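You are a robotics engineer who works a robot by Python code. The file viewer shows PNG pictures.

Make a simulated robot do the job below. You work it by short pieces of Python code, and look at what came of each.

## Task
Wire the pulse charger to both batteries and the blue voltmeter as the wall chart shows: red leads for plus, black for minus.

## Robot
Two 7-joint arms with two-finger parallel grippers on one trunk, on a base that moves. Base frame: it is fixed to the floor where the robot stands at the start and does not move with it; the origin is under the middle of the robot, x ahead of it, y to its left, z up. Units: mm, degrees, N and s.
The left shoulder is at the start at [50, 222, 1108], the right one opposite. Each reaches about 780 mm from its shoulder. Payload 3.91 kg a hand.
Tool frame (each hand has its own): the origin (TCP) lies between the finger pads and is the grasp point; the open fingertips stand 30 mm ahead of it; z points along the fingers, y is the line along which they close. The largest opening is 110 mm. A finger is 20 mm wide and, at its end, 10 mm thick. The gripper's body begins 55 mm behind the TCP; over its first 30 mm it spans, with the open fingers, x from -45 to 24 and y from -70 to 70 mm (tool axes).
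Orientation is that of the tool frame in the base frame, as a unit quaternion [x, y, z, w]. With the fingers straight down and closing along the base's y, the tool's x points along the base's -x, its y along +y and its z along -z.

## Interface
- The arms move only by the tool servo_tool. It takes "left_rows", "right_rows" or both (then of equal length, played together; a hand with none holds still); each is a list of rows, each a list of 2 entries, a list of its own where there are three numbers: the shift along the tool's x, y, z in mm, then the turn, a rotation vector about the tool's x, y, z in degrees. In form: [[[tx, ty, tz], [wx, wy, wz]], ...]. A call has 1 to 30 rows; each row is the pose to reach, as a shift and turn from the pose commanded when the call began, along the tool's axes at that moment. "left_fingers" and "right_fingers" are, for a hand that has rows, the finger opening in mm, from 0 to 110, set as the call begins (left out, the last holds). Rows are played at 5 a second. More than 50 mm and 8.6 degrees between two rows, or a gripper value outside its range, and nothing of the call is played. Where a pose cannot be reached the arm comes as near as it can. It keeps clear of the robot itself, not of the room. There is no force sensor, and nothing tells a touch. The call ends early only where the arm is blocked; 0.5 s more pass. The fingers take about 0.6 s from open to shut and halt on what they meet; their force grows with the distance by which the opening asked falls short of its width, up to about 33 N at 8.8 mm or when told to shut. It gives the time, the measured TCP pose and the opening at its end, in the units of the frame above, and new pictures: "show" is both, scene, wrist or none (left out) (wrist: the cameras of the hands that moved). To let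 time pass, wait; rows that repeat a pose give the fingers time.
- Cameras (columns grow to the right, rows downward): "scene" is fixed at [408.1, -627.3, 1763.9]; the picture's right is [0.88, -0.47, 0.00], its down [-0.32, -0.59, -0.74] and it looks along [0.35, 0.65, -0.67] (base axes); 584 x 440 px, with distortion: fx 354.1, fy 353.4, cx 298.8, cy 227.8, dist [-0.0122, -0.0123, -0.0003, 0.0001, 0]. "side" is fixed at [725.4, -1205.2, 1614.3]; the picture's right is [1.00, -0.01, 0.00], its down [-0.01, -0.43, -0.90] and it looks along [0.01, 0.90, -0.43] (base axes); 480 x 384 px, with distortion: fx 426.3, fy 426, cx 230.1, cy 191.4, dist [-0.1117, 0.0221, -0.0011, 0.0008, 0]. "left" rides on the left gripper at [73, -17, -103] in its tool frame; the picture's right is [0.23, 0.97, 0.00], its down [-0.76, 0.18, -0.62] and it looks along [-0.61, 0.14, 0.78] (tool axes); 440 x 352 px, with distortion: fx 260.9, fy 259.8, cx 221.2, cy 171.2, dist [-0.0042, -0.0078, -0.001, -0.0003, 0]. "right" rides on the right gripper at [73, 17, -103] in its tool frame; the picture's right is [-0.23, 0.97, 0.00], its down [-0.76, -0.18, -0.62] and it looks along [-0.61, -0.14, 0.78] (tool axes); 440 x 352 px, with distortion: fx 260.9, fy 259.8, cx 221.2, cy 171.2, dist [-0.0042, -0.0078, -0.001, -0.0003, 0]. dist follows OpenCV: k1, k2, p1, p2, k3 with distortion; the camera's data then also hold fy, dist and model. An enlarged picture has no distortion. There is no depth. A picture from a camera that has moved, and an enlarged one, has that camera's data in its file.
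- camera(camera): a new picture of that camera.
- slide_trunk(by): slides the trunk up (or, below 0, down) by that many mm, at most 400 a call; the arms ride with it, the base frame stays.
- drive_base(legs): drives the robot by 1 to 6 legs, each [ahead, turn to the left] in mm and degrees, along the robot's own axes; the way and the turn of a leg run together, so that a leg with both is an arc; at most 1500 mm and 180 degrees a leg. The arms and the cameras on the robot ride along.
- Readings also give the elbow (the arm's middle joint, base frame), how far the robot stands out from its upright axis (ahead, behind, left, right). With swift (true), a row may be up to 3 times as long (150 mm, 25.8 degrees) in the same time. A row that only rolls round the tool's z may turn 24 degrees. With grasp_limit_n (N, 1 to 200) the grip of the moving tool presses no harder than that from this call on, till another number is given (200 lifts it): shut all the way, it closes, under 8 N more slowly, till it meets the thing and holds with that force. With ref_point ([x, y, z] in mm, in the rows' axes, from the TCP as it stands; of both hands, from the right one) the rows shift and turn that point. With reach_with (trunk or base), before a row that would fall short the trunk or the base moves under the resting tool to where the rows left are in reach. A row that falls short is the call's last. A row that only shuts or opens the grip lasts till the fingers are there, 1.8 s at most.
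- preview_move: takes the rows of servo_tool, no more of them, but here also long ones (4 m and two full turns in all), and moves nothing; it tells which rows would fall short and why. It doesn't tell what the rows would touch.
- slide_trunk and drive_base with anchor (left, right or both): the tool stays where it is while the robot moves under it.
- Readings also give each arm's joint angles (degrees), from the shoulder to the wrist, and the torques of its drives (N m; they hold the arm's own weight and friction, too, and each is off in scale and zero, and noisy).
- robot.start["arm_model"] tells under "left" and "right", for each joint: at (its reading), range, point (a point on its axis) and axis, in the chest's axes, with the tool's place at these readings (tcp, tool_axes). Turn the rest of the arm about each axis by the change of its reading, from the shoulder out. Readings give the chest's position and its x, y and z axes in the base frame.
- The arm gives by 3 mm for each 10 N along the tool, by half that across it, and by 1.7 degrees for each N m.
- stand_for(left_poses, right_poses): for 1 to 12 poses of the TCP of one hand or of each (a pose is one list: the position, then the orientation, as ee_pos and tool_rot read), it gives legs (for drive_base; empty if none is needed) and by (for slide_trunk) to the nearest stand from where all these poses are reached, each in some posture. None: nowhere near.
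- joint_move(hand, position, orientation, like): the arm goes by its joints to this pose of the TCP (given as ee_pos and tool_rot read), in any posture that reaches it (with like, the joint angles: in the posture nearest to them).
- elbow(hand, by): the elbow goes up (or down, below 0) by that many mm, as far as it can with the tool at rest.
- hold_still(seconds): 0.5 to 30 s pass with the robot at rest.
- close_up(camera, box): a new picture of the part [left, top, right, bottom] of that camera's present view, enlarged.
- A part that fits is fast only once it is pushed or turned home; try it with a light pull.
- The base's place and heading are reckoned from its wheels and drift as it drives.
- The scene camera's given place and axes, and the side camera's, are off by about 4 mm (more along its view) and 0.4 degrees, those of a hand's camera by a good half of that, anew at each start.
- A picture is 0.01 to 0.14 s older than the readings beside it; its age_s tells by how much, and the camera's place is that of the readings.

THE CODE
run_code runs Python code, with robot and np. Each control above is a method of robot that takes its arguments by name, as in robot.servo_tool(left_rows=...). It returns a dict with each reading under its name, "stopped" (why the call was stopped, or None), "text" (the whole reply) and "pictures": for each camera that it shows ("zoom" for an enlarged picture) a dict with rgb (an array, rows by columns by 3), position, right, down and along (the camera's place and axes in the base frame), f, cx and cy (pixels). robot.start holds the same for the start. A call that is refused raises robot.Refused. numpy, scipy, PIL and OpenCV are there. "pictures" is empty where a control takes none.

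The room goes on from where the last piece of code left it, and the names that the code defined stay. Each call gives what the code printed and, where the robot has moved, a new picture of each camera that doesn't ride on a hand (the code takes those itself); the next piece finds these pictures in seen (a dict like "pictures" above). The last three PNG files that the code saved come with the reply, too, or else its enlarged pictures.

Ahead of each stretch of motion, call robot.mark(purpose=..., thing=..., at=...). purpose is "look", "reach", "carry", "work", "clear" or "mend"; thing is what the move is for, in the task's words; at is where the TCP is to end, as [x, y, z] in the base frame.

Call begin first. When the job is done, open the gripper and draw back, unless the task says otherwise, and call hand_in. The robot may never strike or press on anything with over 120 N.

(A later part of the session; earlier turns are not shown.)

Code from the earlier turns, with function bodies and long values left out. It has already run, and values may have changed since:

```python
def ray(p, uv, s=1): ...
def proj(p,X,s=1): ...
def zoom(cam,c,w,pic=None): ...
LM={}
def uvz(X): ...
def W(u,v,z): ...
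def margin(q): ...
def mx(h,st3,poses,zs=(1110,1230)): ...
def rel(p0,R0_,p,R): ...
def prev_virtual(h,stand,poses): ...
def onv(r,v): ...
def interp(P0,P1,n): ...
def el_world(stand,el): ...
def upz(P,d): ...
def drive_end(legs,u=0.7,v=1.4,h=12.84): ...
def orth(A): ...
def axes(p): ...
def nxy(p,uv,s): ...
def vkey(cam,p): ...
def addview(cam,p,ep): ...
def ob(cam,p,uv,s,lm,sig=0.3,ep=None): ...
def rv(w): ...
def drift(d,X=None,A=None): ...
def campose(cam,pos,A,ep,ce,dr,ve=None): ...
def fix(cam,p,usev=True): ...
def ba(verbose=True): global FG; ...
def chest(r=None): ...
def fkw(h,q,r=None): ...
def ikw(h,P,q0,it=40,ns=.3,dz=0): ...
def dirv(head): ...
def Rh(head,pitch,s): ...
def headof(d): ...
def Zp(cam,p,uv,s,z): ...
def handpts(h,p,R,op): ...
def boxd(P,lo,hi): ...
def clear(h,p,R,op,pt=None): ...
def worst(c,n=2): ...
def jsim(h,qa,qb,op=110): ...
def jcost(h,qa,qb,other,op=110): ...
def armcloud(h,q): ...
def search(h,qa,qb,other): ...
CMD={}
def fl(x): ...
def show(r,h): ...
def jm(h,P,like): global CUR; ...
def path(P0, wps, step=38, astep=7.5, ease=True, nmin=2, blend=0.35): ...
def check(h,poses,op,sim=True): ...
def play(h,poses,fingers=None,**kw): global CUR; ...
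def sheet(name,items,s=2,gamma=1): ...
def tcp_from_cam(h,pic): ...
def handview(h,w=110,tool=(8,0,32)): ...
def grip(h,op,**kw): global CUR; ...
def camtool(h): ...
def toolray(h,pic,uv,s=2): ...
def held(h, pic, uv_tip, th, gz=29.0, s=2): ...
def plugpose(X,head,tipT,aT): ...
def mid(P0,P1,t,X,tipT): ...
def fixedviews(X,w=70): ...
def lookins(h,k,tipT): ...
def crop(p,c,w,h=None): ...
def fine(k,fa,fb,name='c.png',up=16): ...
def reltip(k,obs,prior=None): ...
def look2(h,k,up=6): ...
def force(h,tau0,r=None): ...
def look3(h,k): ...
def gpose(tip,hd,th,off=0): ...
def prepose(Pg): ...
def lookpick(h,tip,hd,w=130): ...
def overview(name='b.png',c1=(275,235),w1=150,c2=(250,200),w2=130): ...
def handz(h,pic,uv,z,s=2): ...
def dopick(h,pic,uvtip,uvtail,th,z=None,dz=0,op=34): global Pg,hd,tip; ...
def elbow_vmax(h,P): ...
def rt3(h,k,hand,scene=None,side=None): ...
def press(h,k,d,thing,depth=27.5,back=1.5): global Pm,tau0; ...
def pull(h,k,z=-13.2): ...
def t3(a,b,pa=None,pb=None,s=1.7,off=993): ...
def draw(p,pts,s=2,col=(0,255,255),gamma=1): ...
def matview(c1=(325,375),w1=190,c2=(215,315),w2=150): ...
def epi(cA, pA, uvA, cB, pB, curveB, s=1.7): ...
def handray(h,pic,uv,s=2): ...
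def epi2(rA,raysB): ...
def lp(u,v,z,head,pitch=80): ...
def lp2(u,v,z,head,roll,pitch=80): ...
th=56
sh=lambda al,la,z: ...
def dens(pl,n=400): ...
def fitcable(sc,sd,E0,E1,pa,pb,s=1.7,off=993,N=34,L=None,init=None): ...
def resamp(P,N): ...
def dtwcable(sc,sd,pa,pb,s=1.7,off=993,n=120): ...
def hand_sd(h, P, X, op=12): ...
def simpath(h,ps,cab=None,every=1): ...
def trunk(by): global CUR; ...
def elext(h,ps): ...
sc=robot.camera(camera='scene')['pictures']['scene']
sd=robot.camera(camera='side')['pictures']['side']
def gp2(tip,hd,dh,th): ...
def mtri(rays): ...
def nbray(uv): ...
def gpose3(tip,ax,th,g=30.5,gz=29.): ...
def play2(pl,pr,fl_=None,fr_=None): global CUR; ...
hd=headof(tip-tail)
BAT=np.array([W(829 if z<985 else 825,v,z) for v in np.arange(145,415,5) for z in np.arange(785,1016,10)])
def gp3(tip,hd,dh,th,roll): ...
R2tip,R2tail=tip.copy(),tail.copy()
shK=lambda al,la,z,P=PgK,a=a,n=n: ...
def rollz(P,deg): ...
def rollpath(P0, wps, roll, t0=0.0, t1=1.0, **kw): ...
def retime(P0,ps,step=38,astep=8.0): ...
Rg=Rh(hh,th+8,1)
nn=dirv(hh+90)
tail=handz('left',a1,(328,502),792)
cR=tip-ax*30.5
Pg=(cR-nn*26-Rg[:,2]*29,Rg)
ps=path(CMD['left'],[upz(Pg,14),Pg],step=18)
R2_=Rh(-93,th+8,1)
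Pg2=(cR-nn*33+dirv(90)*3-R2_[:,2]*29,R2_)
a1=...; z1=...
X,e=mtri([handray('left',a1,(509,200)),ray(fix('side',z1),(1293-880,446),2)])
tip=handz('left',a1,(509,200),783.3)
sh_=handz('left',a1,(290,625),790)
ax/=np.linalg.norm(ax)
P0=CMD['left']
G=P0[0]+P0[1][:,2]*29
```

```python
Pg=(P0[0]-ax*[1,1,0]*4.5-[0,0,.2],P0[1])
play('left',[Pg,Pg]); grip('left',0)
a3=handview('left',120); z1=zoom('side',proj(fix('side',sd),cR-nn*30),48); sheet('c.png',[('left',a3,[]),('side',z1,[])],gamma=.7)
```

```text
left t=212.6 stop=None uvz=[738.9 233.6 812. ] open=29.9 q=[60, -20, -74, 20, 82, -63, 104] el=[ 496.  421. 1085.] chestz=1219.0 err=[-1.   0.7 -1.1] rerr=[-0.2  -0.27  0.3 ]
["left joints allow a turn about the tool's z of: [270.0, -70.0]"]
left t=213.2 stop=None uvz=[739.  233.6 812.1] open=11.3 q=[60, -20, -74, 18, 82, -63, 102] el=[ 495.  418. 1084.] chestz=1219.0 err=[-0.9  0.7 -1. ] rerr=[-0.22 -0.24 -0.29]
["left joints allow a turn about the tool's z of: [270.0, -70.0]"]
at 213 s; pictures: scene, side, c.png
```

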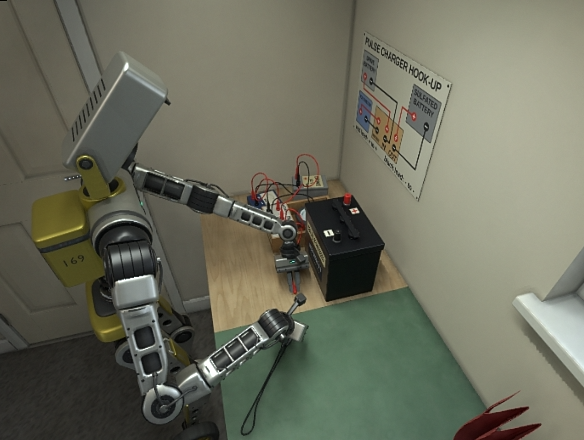

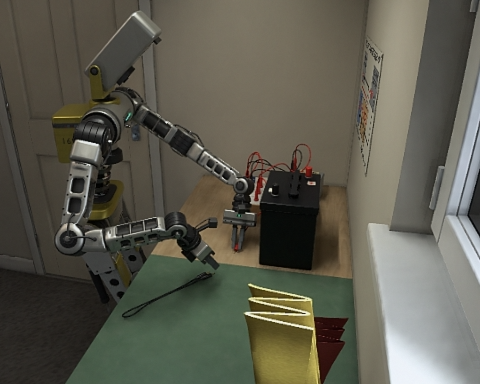

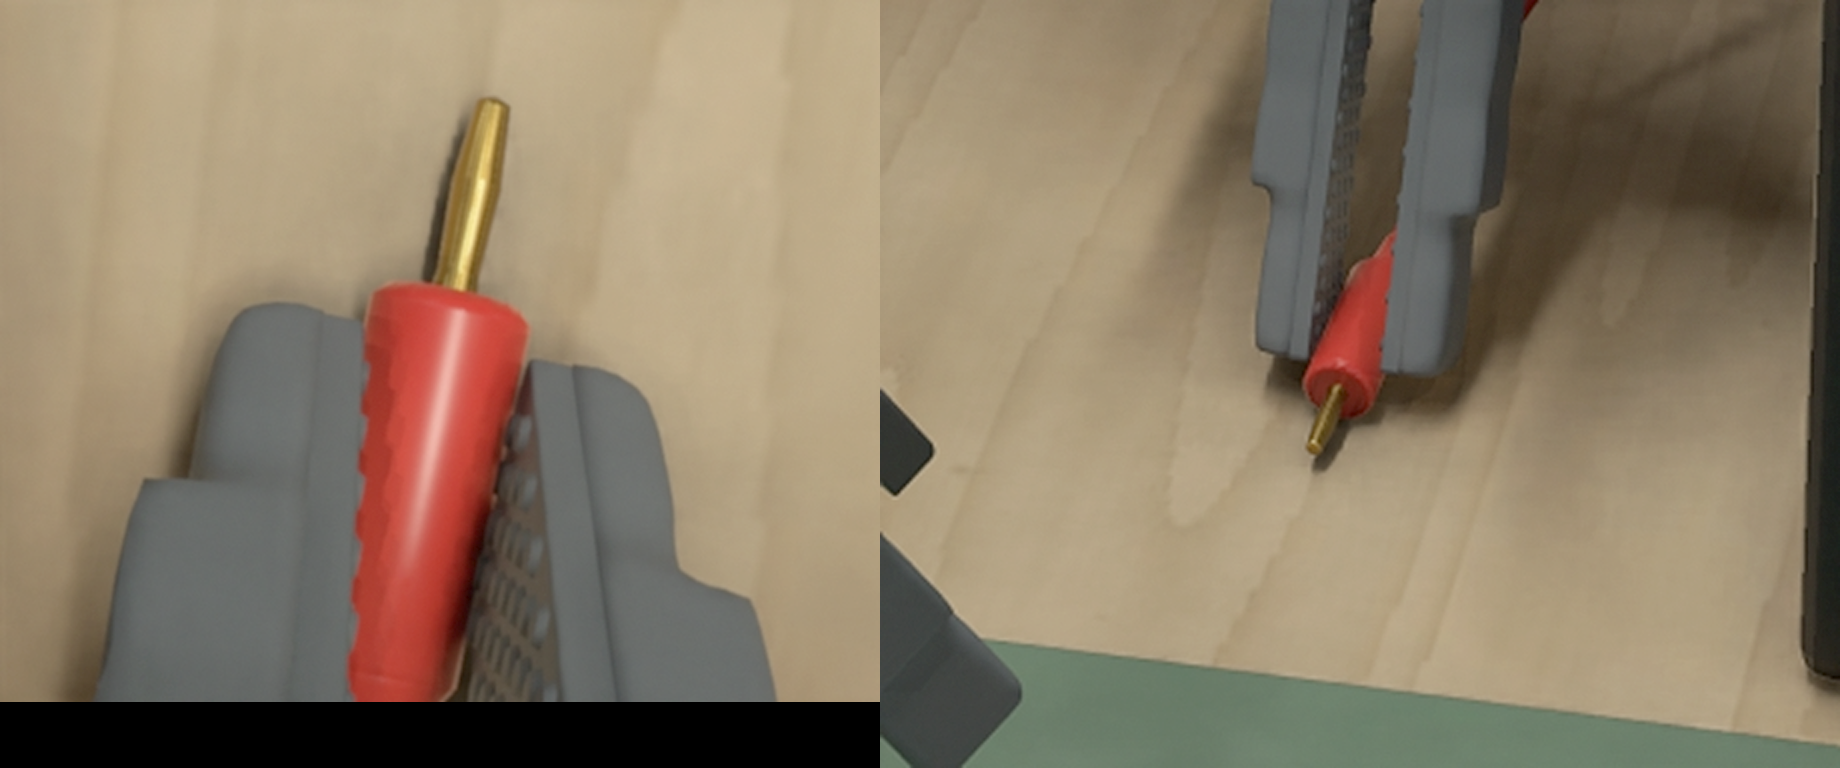

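```python
tipT,aT=held('left',a3,(494,101),th); print(tipT)
P0=CMD['left']
for hh in (-12,):
    Ph=plugpose(LM['S+']+[0,0,12],hh,tipT,aT)
    wps=[(P0[0]+W(-10,8,50),P0[1]),mid(P0,Ph,.35,W(715,275,930),tipT),mid(P0,Ph,.85,W(745,345,1060),tipT),plugpose(W(830,365,1095),hh+5,tipT,aT),plugpose(W(930,360,1090),hh,tipT,aT),Ph]
    ps=path(P0,wps); simpath('left',ps,BAT,2); print(elext('left',ps)); check('left',ps,12)
print(robot.preview_move(left_rows=[rel(*CMD['left'],*P) for P in ps[1::2]+[Ph,upz(Ph,-43)]])['text'])
```

```text
[23.43  0.56 44.8 ]
0 [60, -14, -75, 32, 81, -65, 111] 0.0 tip [733, 196, 803] el [497, 453, 1082] 458 [('body', 19), ('wr', 36)] [('bat', 12), ('table', 22)]
2 [65, -3, -79, 57, 77, -70, 120] 0.0 tip [723, 220, 858] el [504, 514, 1098] 519 [('body', 27), ('wr', 48)] [('bat', 23), ('S-', 68)]
4 [70, 3, -82, 71, 72, -73, 119] 0.0 tip [718, 246, 892] el [508, 544, 1121] 548 [('body', 35), ('wr', 57)] [('bat', 32), ('S-', 87)]
6 [76, 7, -84, 82, 68, -76, 115] 0.0 tip [716, 272, 926] el [509, 569, 1147] 571 [('body', 56), ('mot', 74)] [('bat', 46), ('S-', 108)]
8 [81, 10, -86, 89, 64, -77, 110] 0.0 tip [720, 291, 957] el [509, 585, 1172] 586 [('fing', 75), ('body', 91)] [('bat', 70), ('S-', 117)]
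10 [85, 13, -88, 96, 60, -77, 103] 0.0 tip [727, 309, 988] el [506, 600, 1196] 601 [('fing', 72), ('body', 127)] [('bat', 69), ('S-', 137)]
12 [90, 17, -89, 102, 55, -75, 95] 0.0 tip [735, 326, 1021] el [499, 617, 1217] 617 [('fing', 80), ('body', 158)] [('bat', 67), ('S-', 146)]
14 [93, 21, -91, 106, 51, -72, 86] 0.0 tip [748, 343, 1054] el [489, 635, 1236] 635 [('fing', 95), ('body', 175)] [('bat', 73), ('wall', 140)]
16 [95, 20, -92, 97, 46, -63, 72] 0.0 tip [812, 360, 1086] el [490, 631, 1245] 631 [('fing', 91), ('body', 154)] [('bat', 61), ('wall', 144)]
18 [94, 13, -91, 76, 51, -51, 56] 0.0 tip [888, 362, 1092] el [507, 599, 1239] 599 [('fing', 111), ('cam', 130)] [('bat', 66), ('S-', 138)]
20 [91, 2, -90, 51, 61, -41, 37] 0.0 tip [950, 358, 1078] el [525, 544, 1224] 544 [('cam', 80), ('brk', 108)] [('bat', 52), ('S-', 117)]
21 [90, -1, -89, 45, 62, -40, 33] 0.0 tip [960, 357, 1072] el [528, 531, 1219] 530 [('cam', 71), ('brk', 99)] [('bat', 46), ('S-', 112)]
[526, 562, 581, 595, 608, 619, 629, 636, 642, 648, 654, 661, 668, 677, 686, 689, 684, 672, 651, 622, 594, 582]
n 22 clear [('bat', 12), ('table', 22), ('S-', 49), ('chg', 102)] margin 8 e 0.0 q [90.0, -1.0, -89.0, 45.0, 62.0, -40.0, 33.0] | every row is in reach
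every row is in reach
at 213 s; pictures: scene, side
```

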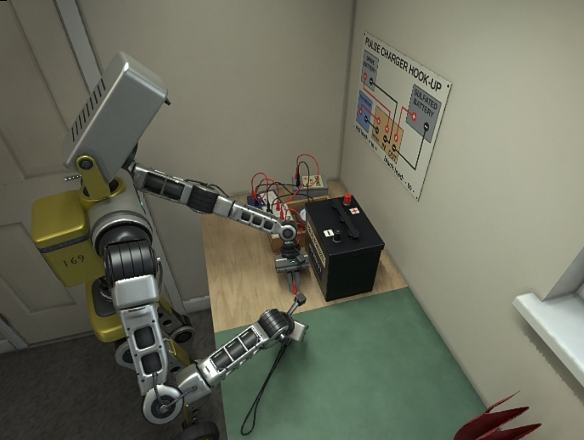

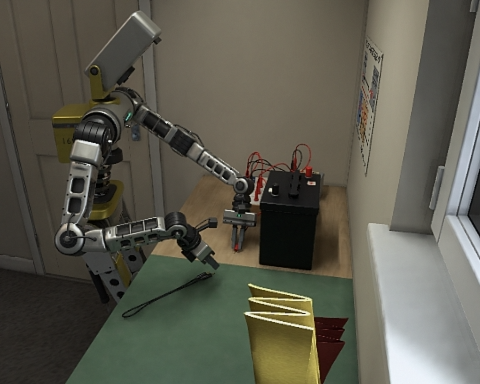

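```python
robot.mark(purpose='carry',thing='red lead to SULFATED battery plus',at=fl(Ph[0]))
play('left',ps[:18])
o1,o2=overview('b.png',(305,205),150,(270,180),120)
```

```text
left t=217.3 stop=None uvz=[ 826.1  366.7 1137.8] open=11.2 q=[97, 17, -95, 89, 48, -55, 66] el=[ 495.  620. 1254.] chestz=1220.6 err=[-0.7  0.5  0.4] rerr=[ 0.05 -0.21  0.05]
["left joints allow a turn about the tool's z of: [280.0, -160.0]"]
at 217 s; pictures: scene, side, b.png
```

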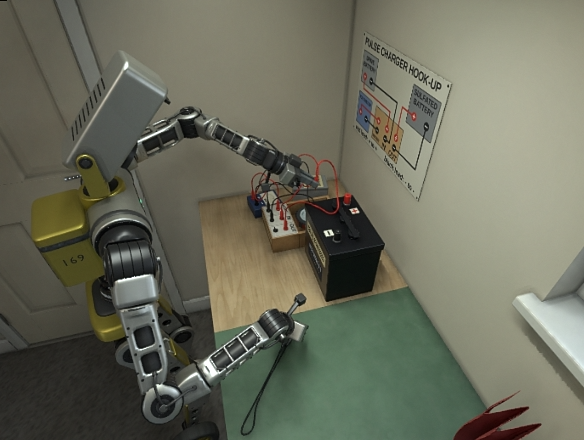

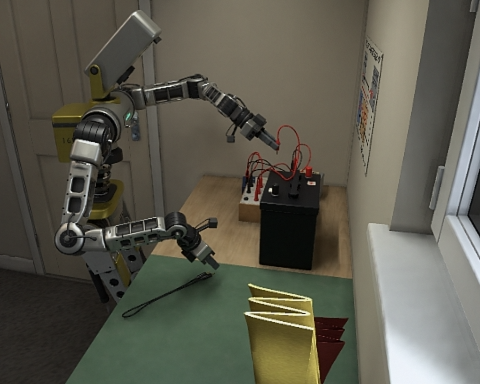

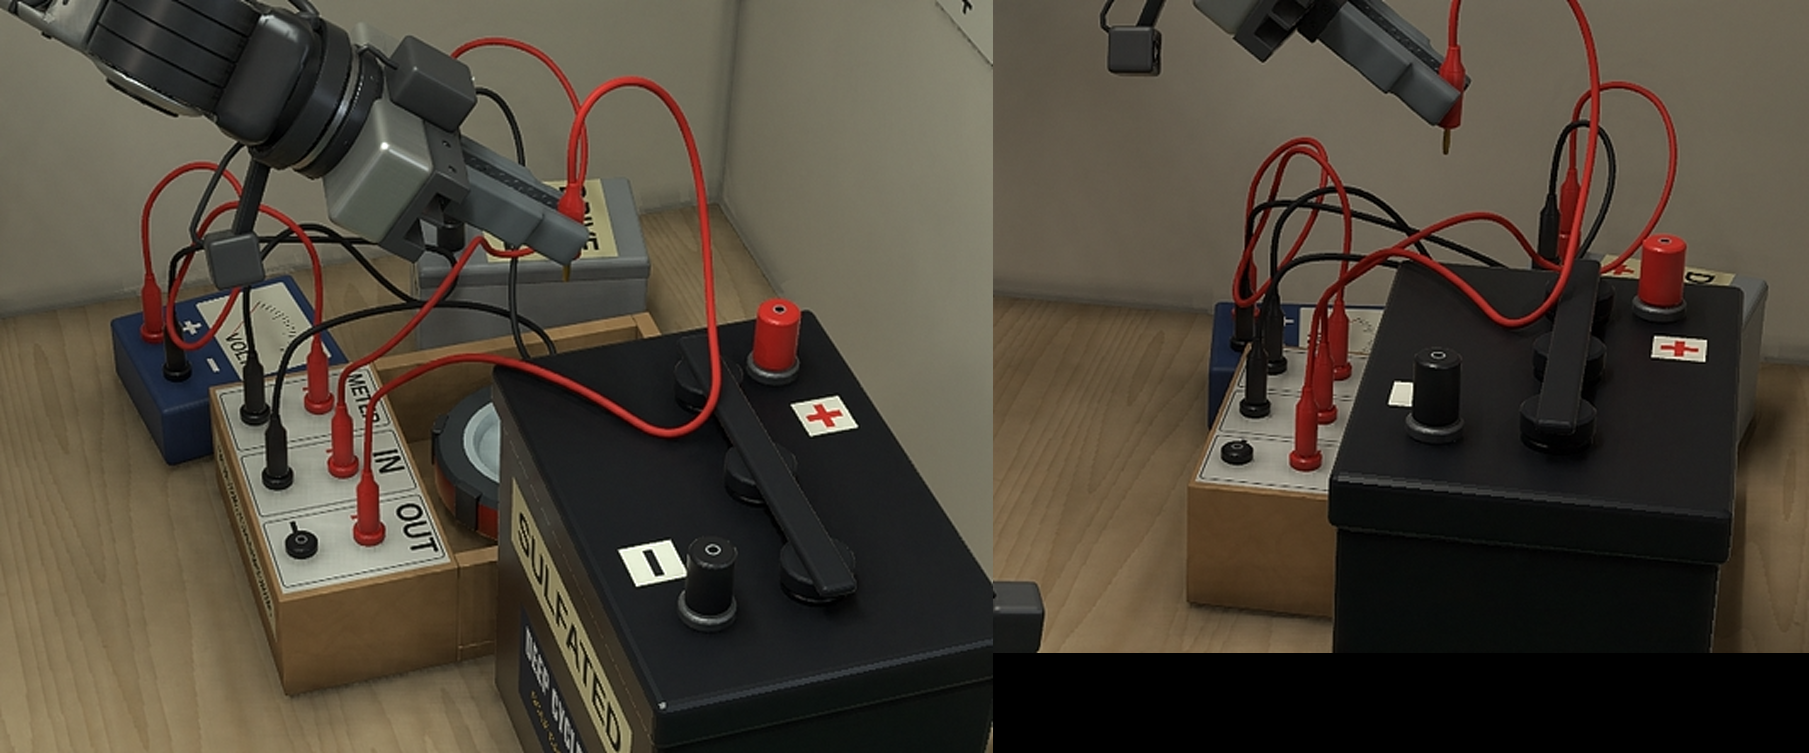

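```python
ps=path(CMD['left'],[plugpose(W(935,359,1088),hh,tipT,aT),Ph],step=34)
if check('left',ps,12): play('left',ps)
hz,ca,cb=look2('left','S+',10)
T_=CMD['left'][0]+CMD['left'][1]@tipT
z1=zoom('scene',proj(fix('scene',sc),T_+[0,0,25]),60); z2=zoom('side',proj(fix('side',sd),T_+[0,0,25]),48); sheet('b.png',[('scene',z1,[T_,T_+[0,0,57.5]]),('side',z2,[T_,T_+[0,0,57.5]])],s=1.7)
```

```text
n 5 clear [('bat', 46), ('S-', 112), ('back', 150), ('wall', 165)] margin 22 e 0.0 q [91.0, -0.0, -91.0, 46.0, 63.0, -39.0, 34.0] | every row is in reach
left t=218.7 stop=None uvz=[ 934.9  361.  1116.1] open=11.2 q=[91, 0, -92, 47, 63, -39, 36] el=[ 527.  532. 1224.] chestz=1220.7 err=[-1.1 -0.1 -0.5] rerr=[ 0.1  -0.17  0.3 ]
["left joints allow a turn about the tool's z of: [210.0, -170.0]"]
torques [21.53, -0.81, 3.81, 0.41, -0.33, 0.49, -0.02]
at 219 s; pictures: scene, side, a.png, b.png
```

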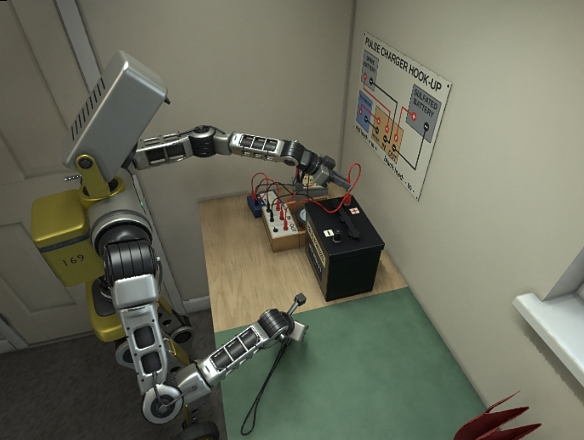

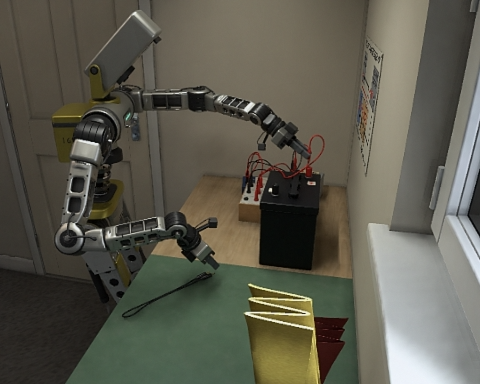

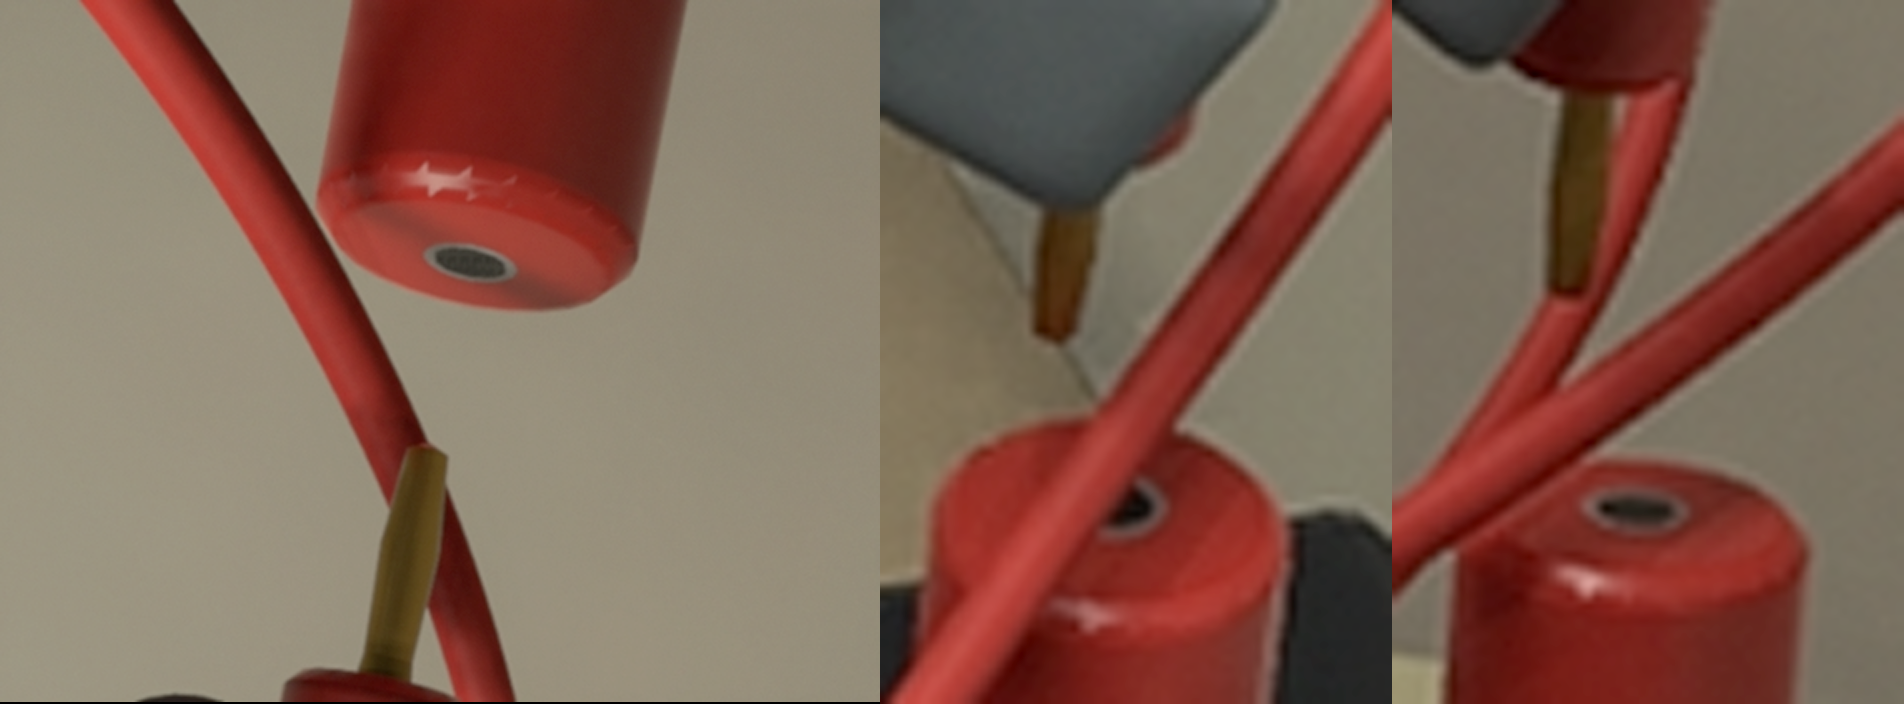

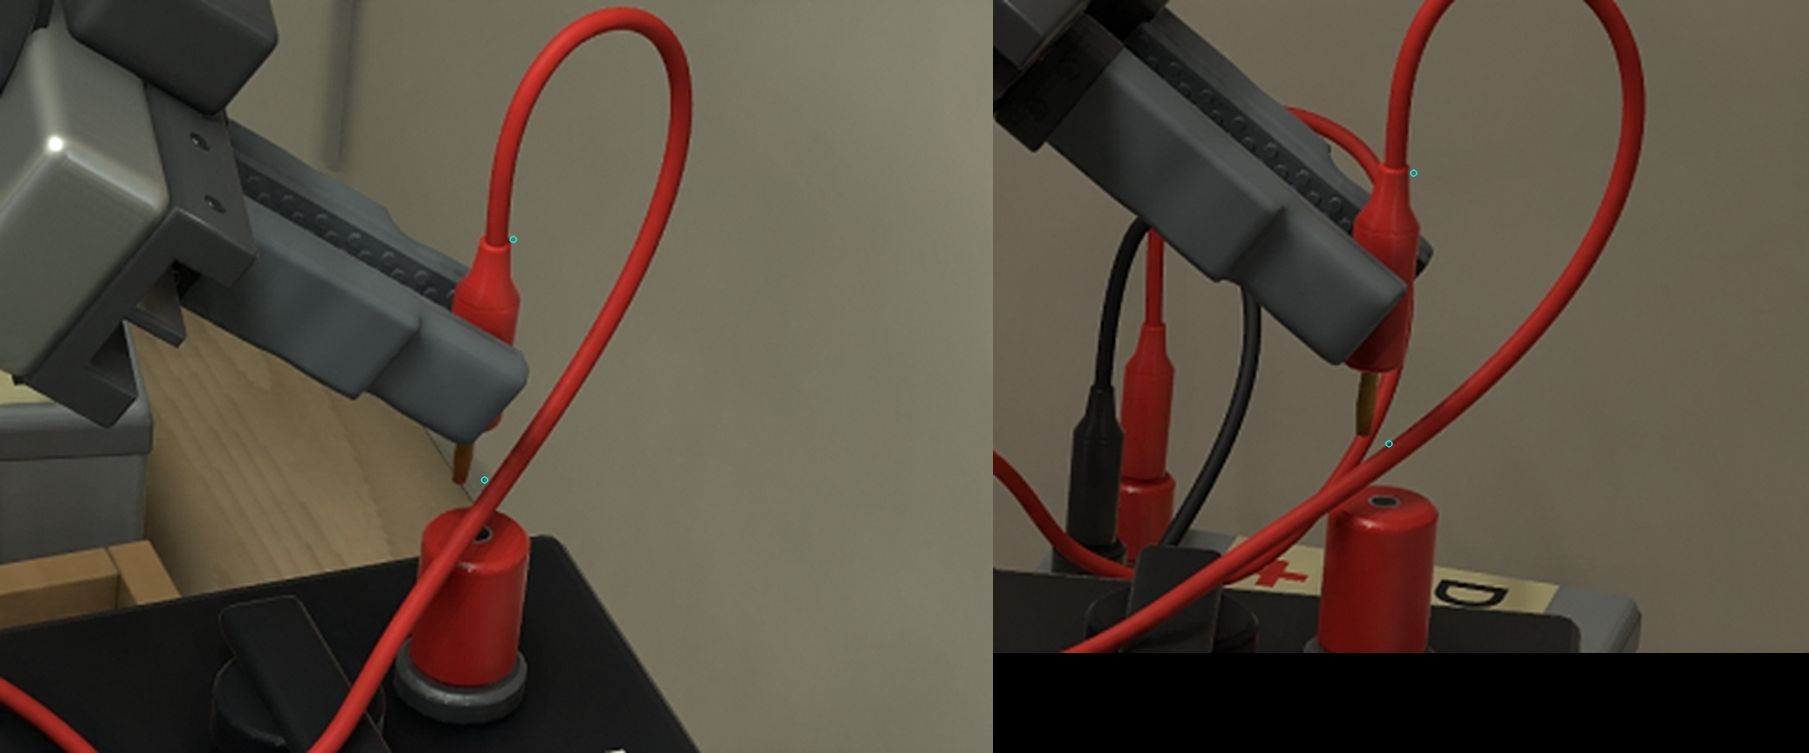

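```python
d=rt3('left','S+',((428,449),(471,262)),((1054,338),(1128,508)),((1569,292),(1637,509)))
P0=CMD['left']; P1=(P0[0]-d+[0,0,6],P0[1])
play('left',interp(P0,P1,2)+[P1])
hz,ca,cb=look2('left','S+',6)
```

```text
by kinematics [ 0.  0. 12.] tipT now [23.53  0.15 44.87]
tip-socket uvz [-5.53  0.04 13.94] res [0.09, 0.64, 0.23]
left t=219.3 stop=None uvz=[ 938.9  360.6 1107.8] open=11.2 q=[90, -2, -91, 43, 65, -37, 32] el=[ 529.  524. 1218.] chestz=1220.7 err=[-2.6 -0.5 -0.9] rerr=[ 0.11 -0.07 -0.21]
["left joints allow a turn about the tool's z of: [210.0, -170.0]"]
torques [21.95, -0.9, 3.88, 0.44, -0.25, 0.52, 0.03]
at 219 s; pictures: scene, side, a.png
```

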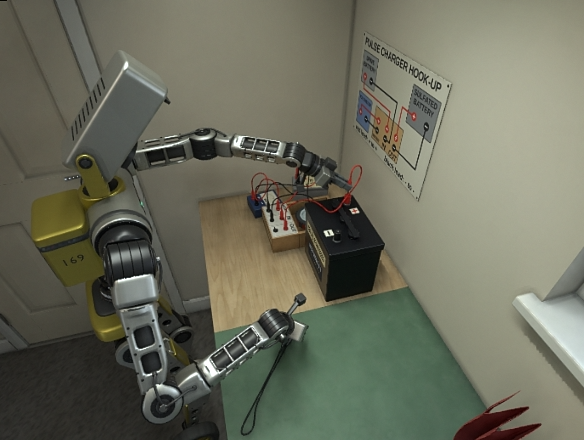

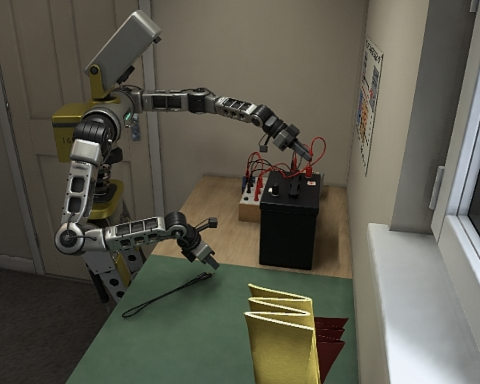

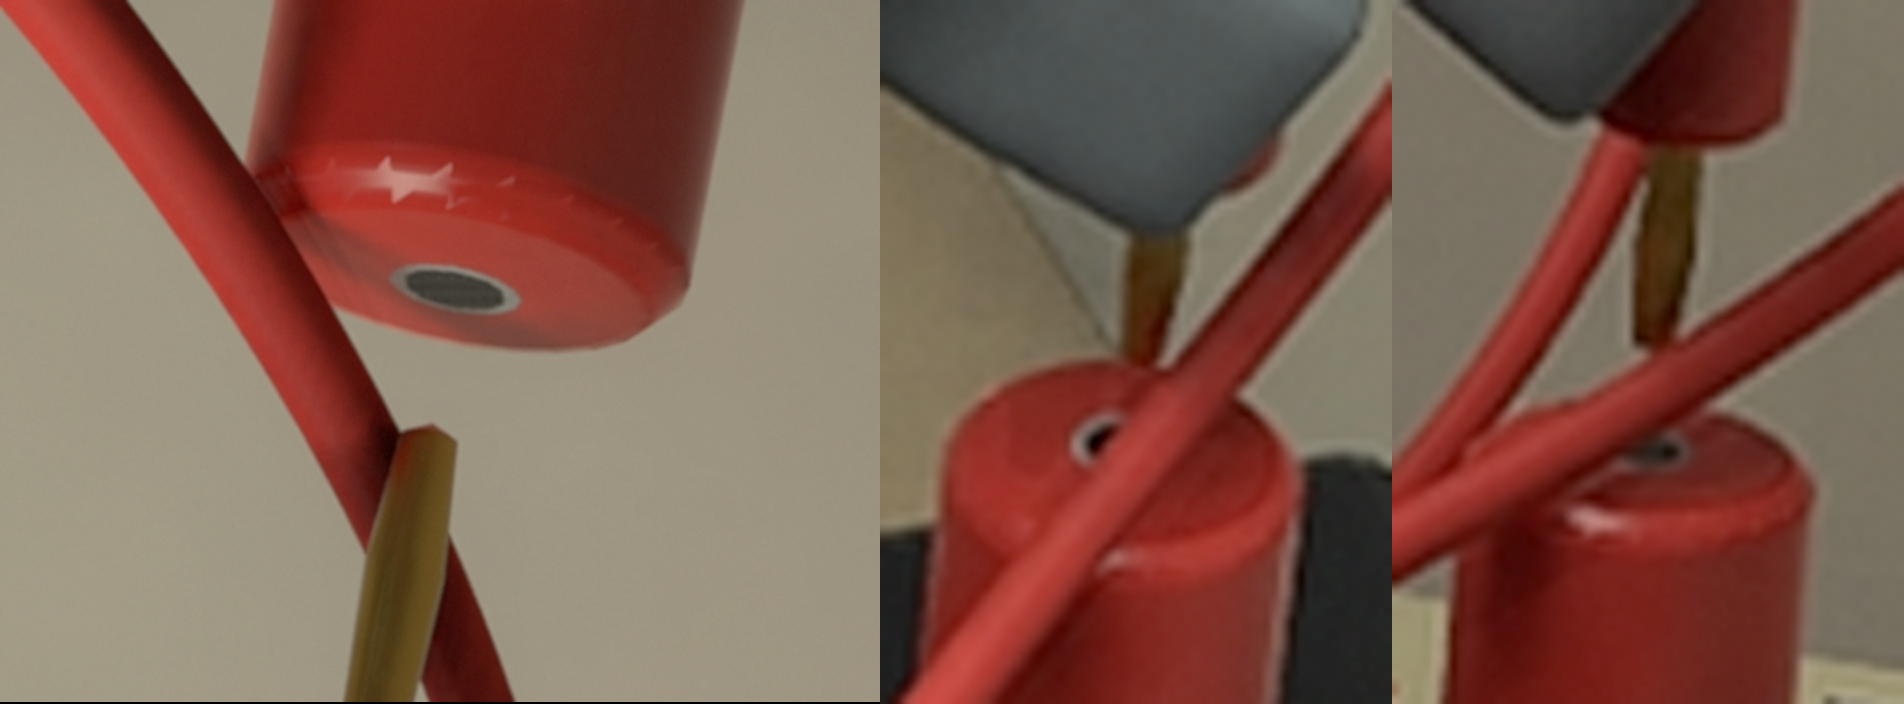

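```python
d=rt3('left','S+',((430,433),(455,289)),((1143,364),(1110,440)),((1655,350),(1650,451)))
def relray(cam,pic,uv,s,us):
    q=fix(cam,pic); o,ds=ray(q,us,s); X=LM['S+']; o2=X-ds*((X-o)@ds); return o2,ray(q,uv,s)[1]
sr=[relray('scene',ca,(x-880,y),8,(1110-880,440)) for x,y in [(1392,128),(1330,205),(1215,372),(1100,505),(1000,610),(925,700)]]
dr=[relray('side',cb,(x-1392,y),8,(1650-1392,451)) for x,y in [(1904,212),(1790,300),(1670,385),(1550,455),(1392,545)]]
for uv in [(60,20),(160,140),(235,240),(300,335),(350,425),(400,525),(470,695)]:
    r=relray('left',hz,uv,2,(455,289)); X1,e1=epi2(r,sr); X2,e2=epi2(r,dr); print(uv,uvz(X1-LM['S+']).round(1),round(e1,2),uvz(X2-LM['S+']).round(1),round(e2,2))
o1,o2=overview('b.png',(345,192),80,(305,160),66)
```

```text
by kinematics [ 5.53 -0.04  4.06] tipT now [23.48  0.18 44.84]
tip-socket uvz [ 0.73 -0.13  6.47] res [0.19, 0.91, 1.05]
(60, 20) [-17.2 -16.8  -2.7] 0.05 [-15.4 -16.7  -2.2] 1.27
(160, 140) [-11.4 -12.9  -0.5] 0.05 [-12.1 -12.8  -0.3] 0.01
(235, 240) [-6.  -9.7  1.5] 0.09 [-7.4 -9.5  1.9] 0.06
(300, 335) [-0.9 -6.7  3.7] 0.09 [-3.  -6.5  4.1] 0.08
(350, 425) [ 3.4 -4.2  6. ] 0.11 [ 1.6 -3.9  6.7] 0.08
(400, 525) [ 8.1 -1.3  9.2] 0.06 [ 5.9 -1.1  9.7] 0.08
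(470, 695) [16.1  3.2 15.4] 0.02 [13.8  3.3 15.8] 0.08
at 219 s; pictures: b.png
```

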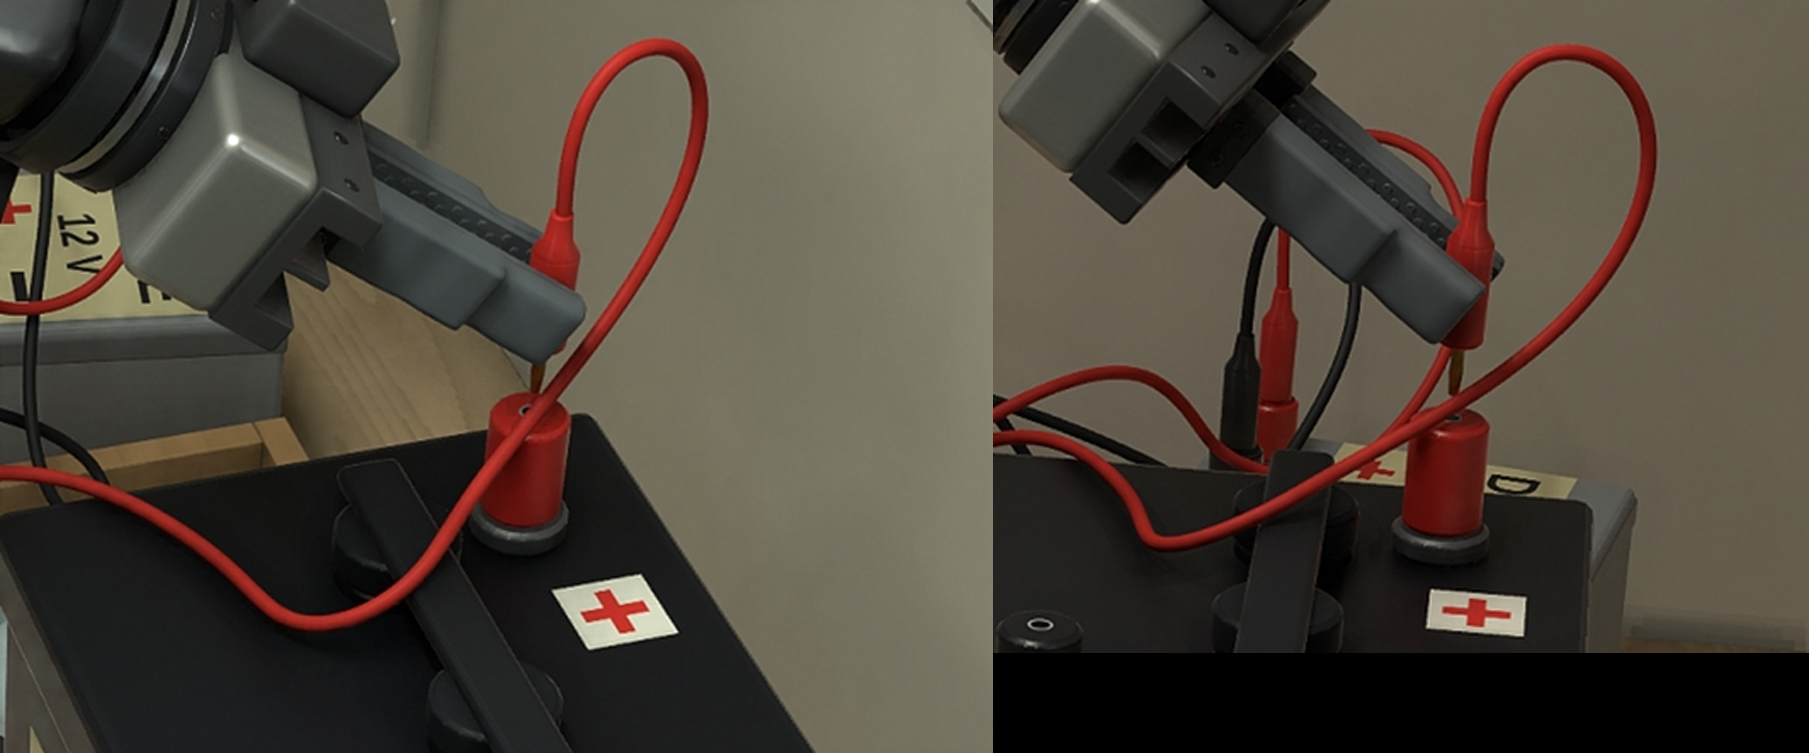

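```python
P0=CMD['left']; T0=P0[0]+P0[1]@tipT-d   # commanded tip when the real tip is at the socket
pp=lambda dv,z,h_,du=0: plugpose(T0+W(du,dv,z),h_,tipT,aT)
ps=[pp(-5,5,-15),pp(-15,4.5,-21),pp(-25,2,-27),pp(-30,-3,-32),pp(-28,-3,-33),pp(-21,4,-33),pp(-11,5,-33),pp(-3,5.5,-33),pp(0,6,-33)]
simpath('left',ps,None,2)
if check('left',ps+[pp(0,-31,-33)],12):
    robot.mark(purpose='mend',thing='red lead, cable off the plus post',at=fl(ps[-1][0]))
    play('left',ps)
hz,ca,cb=look2('left','S+',6)
o1,o2=overview('b.png',(345,192),80,(305,160),66)
```

```text
0 [89, -2, -90, 42, 68, -36, 26] 0.0 tip [964, 352, 1063] el [530, 525, 1216] 525  [('bat', 37), ('S-', 108)]
2 [86, -4, -81, 34, 85, -36, -6] 0.0 tip [964, 332, 1060] el [531, 512, 1204] 512  [('bat', 34), ('S-', 108)]
4 [85, -7, -74, 25, 93, -39, -25] 0.0 tip [964, 329, 1055] el [532, 497, 1199] 499  [('bat', 29), ('S-', 113)]
6 [85, -5, -73, 27, 93, -41, -25] 0.0 tip [964, 346, 1063] el [531, 510, 1202] 512  [('bat', 37), ('S-', 132)]
8 [85, -3, -72, 28, 93, -41, -26] 0.0 tip [964, 357, 1064] el [530, 517, 1201] 519  [('bat', 38), ('back', 141)]
n 10 clear [('bat', 1), ('S-', 108), ('back', 141), ('chg', 178)] margin 15 e 0.0 q [81.0, -4.0, -71.0, 26.0, 93.0, -38.0, -30.0] | every row is in reach
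left t=221.4 stop=None uvz=[ 941.8  371.1 1106.6] open=11.2 q=[85, -3, -72, 28, 93, -41, -26] el=[ 527.  520. 1200.] chestz=1220.7 err=[-2.2  1.7 -1.6] rerr=[-0.12  0.25 -0.27]
["left joints allow a turn about the tool's z of: [140.0, -200.0]"]
torques [22.18, -1.26, 2.96, 3.38, 0.58, 0.44, -0.03]
at 221 s; pictures: scene, side, a.png, b.png
```

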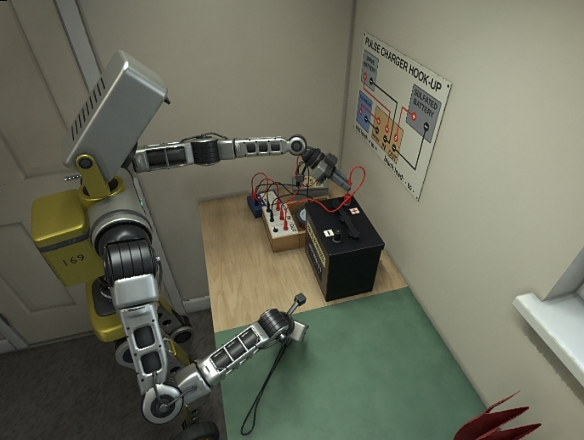

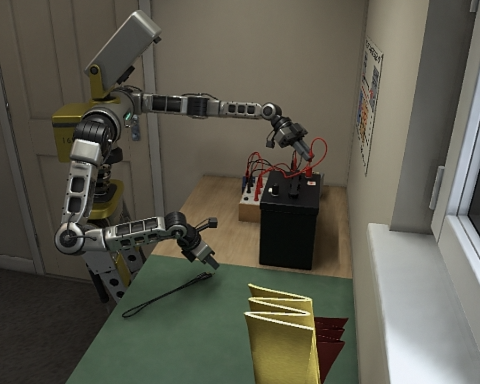

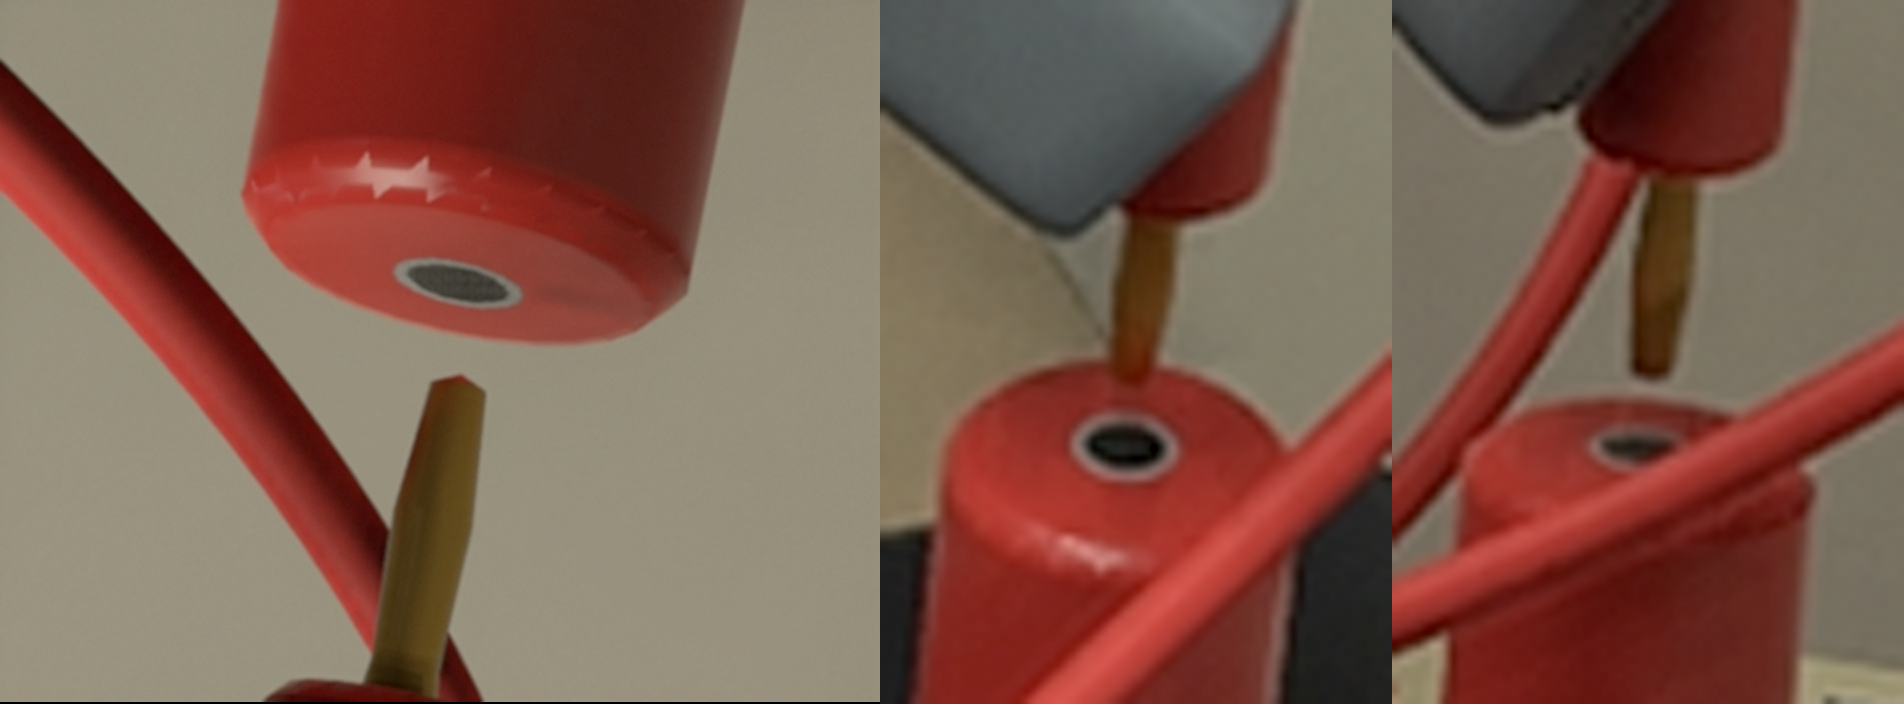

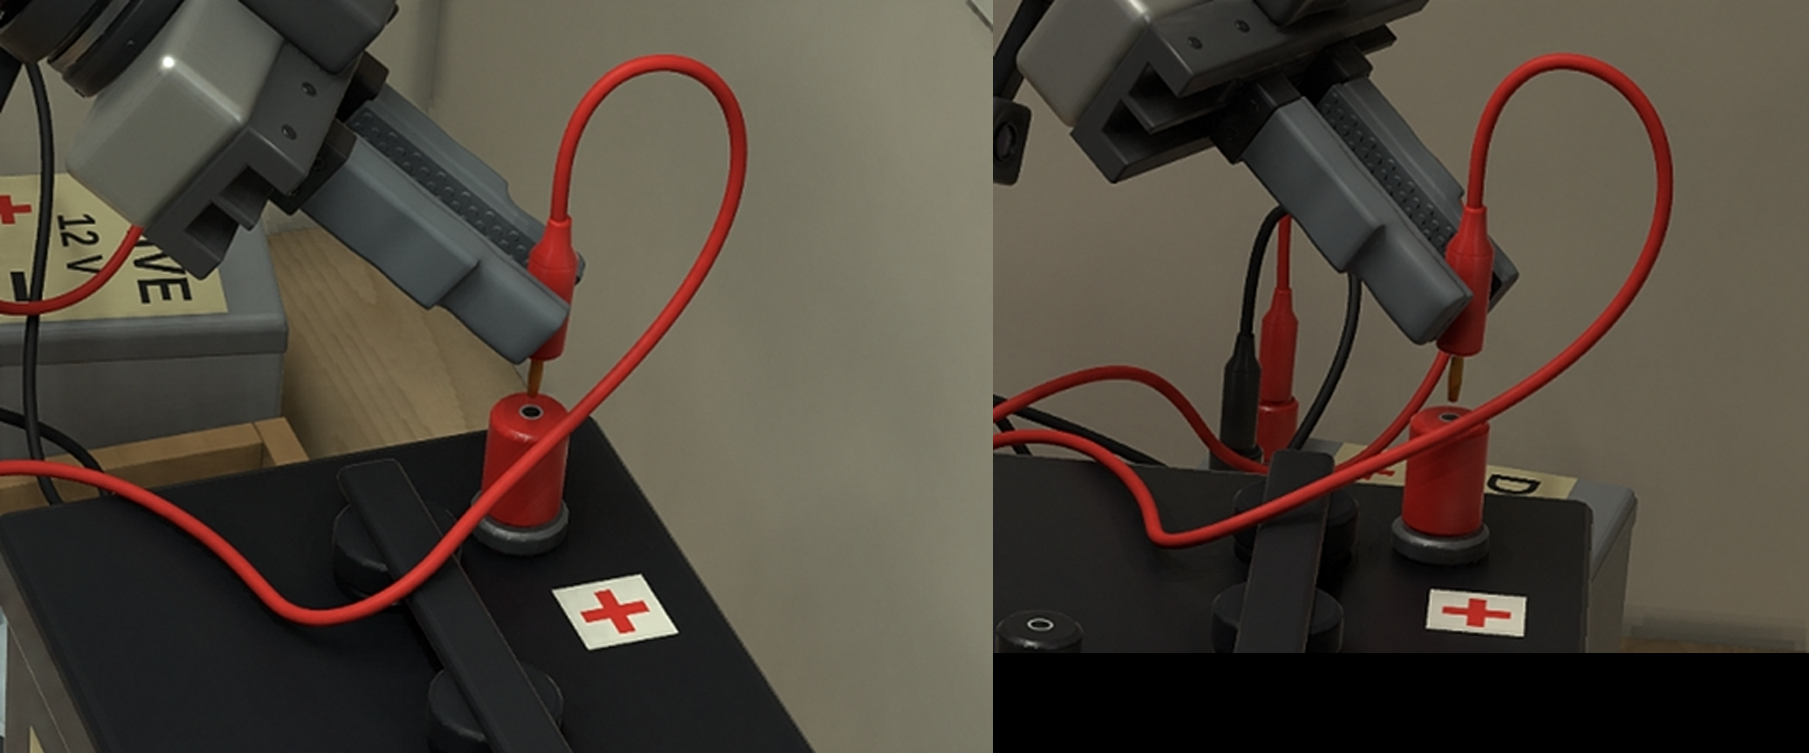

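```python
d=rt3('left','S+',((458,383),(459,283)),((1131,379),(1126,445)),((1650,374),(1640,448)))
if np.linalg.norm(d[:2])<3:
    press('left','S+',d,'red lead, SULFATED battery plus',depth=31)
    hz=look3('left','S+')
```

```text
by kinematics [4.8  0.09 3.59] tipT now [23.55  0.11 44.88]
tip-socket uvz [0.36 0.77 4.58] res [0.05, 0.26, 0.21]
left t=223.7 stop=None uvz=[ 942.   369.7 1086. ] open=11.2 q=[82, -3, -71, 29, 92, -38, -28] el=[ 528.  519. 1182.] chestz=1220.2 err=[-0.3  0.3 13.4] rerr=[-0.79 -1.49 -0.01]
["left joints allow a turn about the tool's z of: [140.0, -200.0]"]
F [-11.84   4.23  24.36]
at 224 s; pictures: scene, side, a.png
```

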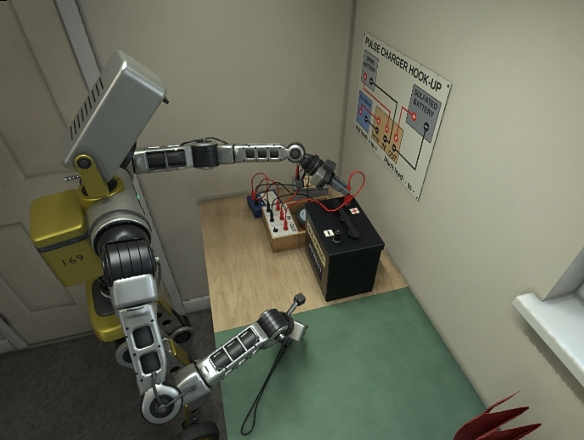

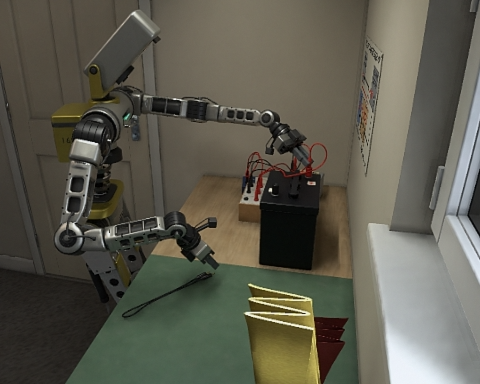

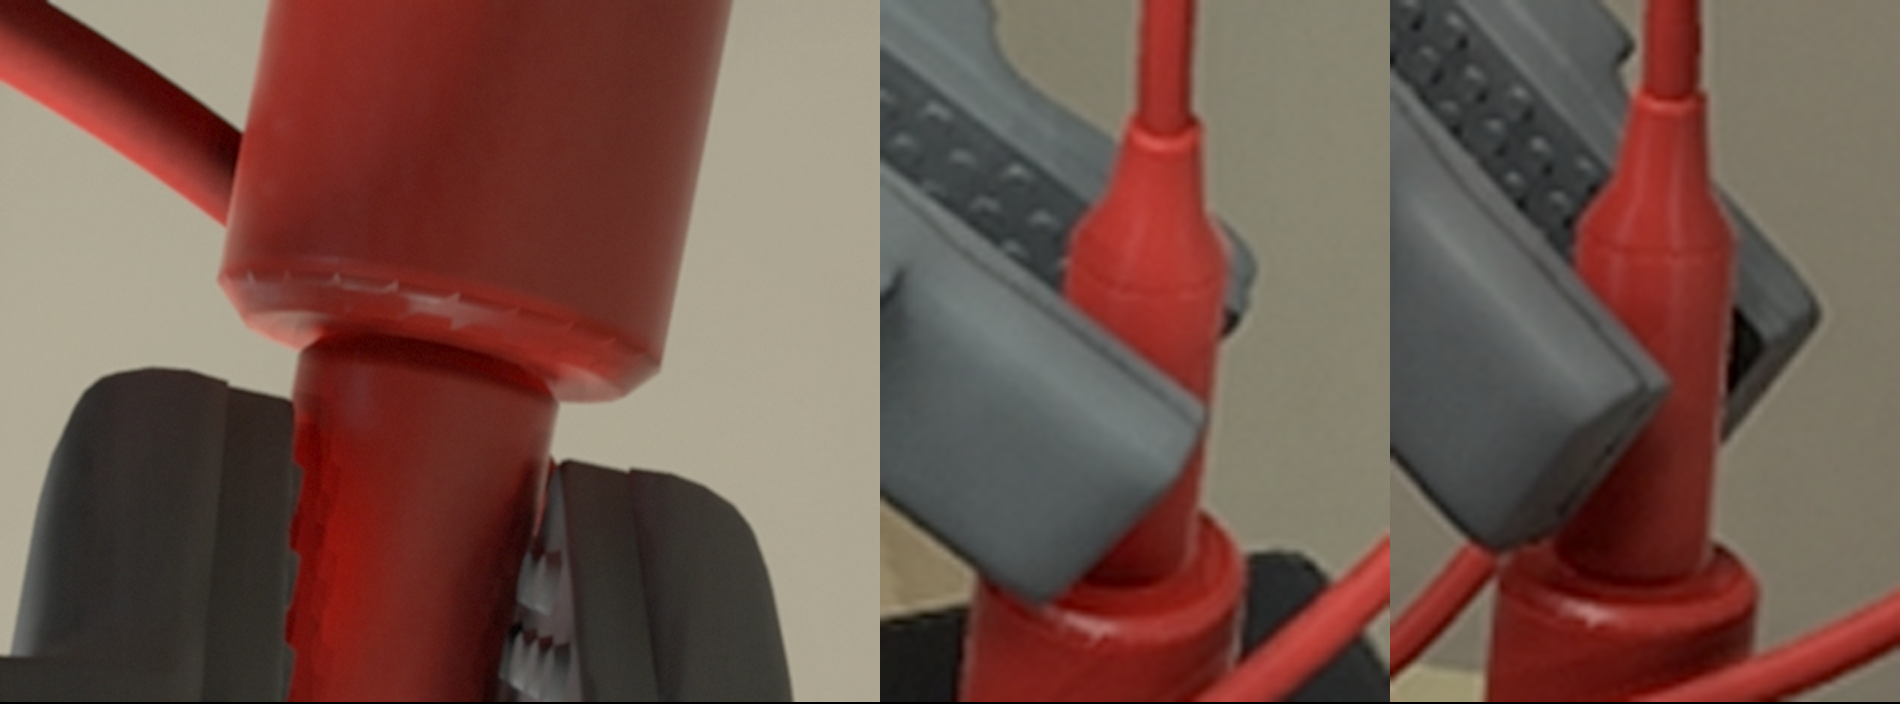

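```python
hz=pull('left','S+',-13)
o1,o2=overview('b.png',(305,205),150,(270,180),120)
```

```text
left t=224.6 stop=None uvz=[ 942.5  369.3 1087.2] open=11.2 q=[83, -4, -71, 27, 92, -40, -28] el=[ 527.  515. 1189.] chestz=1220.1 err=[-1.1  0.7 -3.4] rerr=[-0.03  0.45 -0.07]
["left joints allow a turn about the tool's z of: [140.0, -200.0]"]
F [ 1.26 -0.79 -8.13]
at 225 s; pictures: scene, side, a.png, b.png
```

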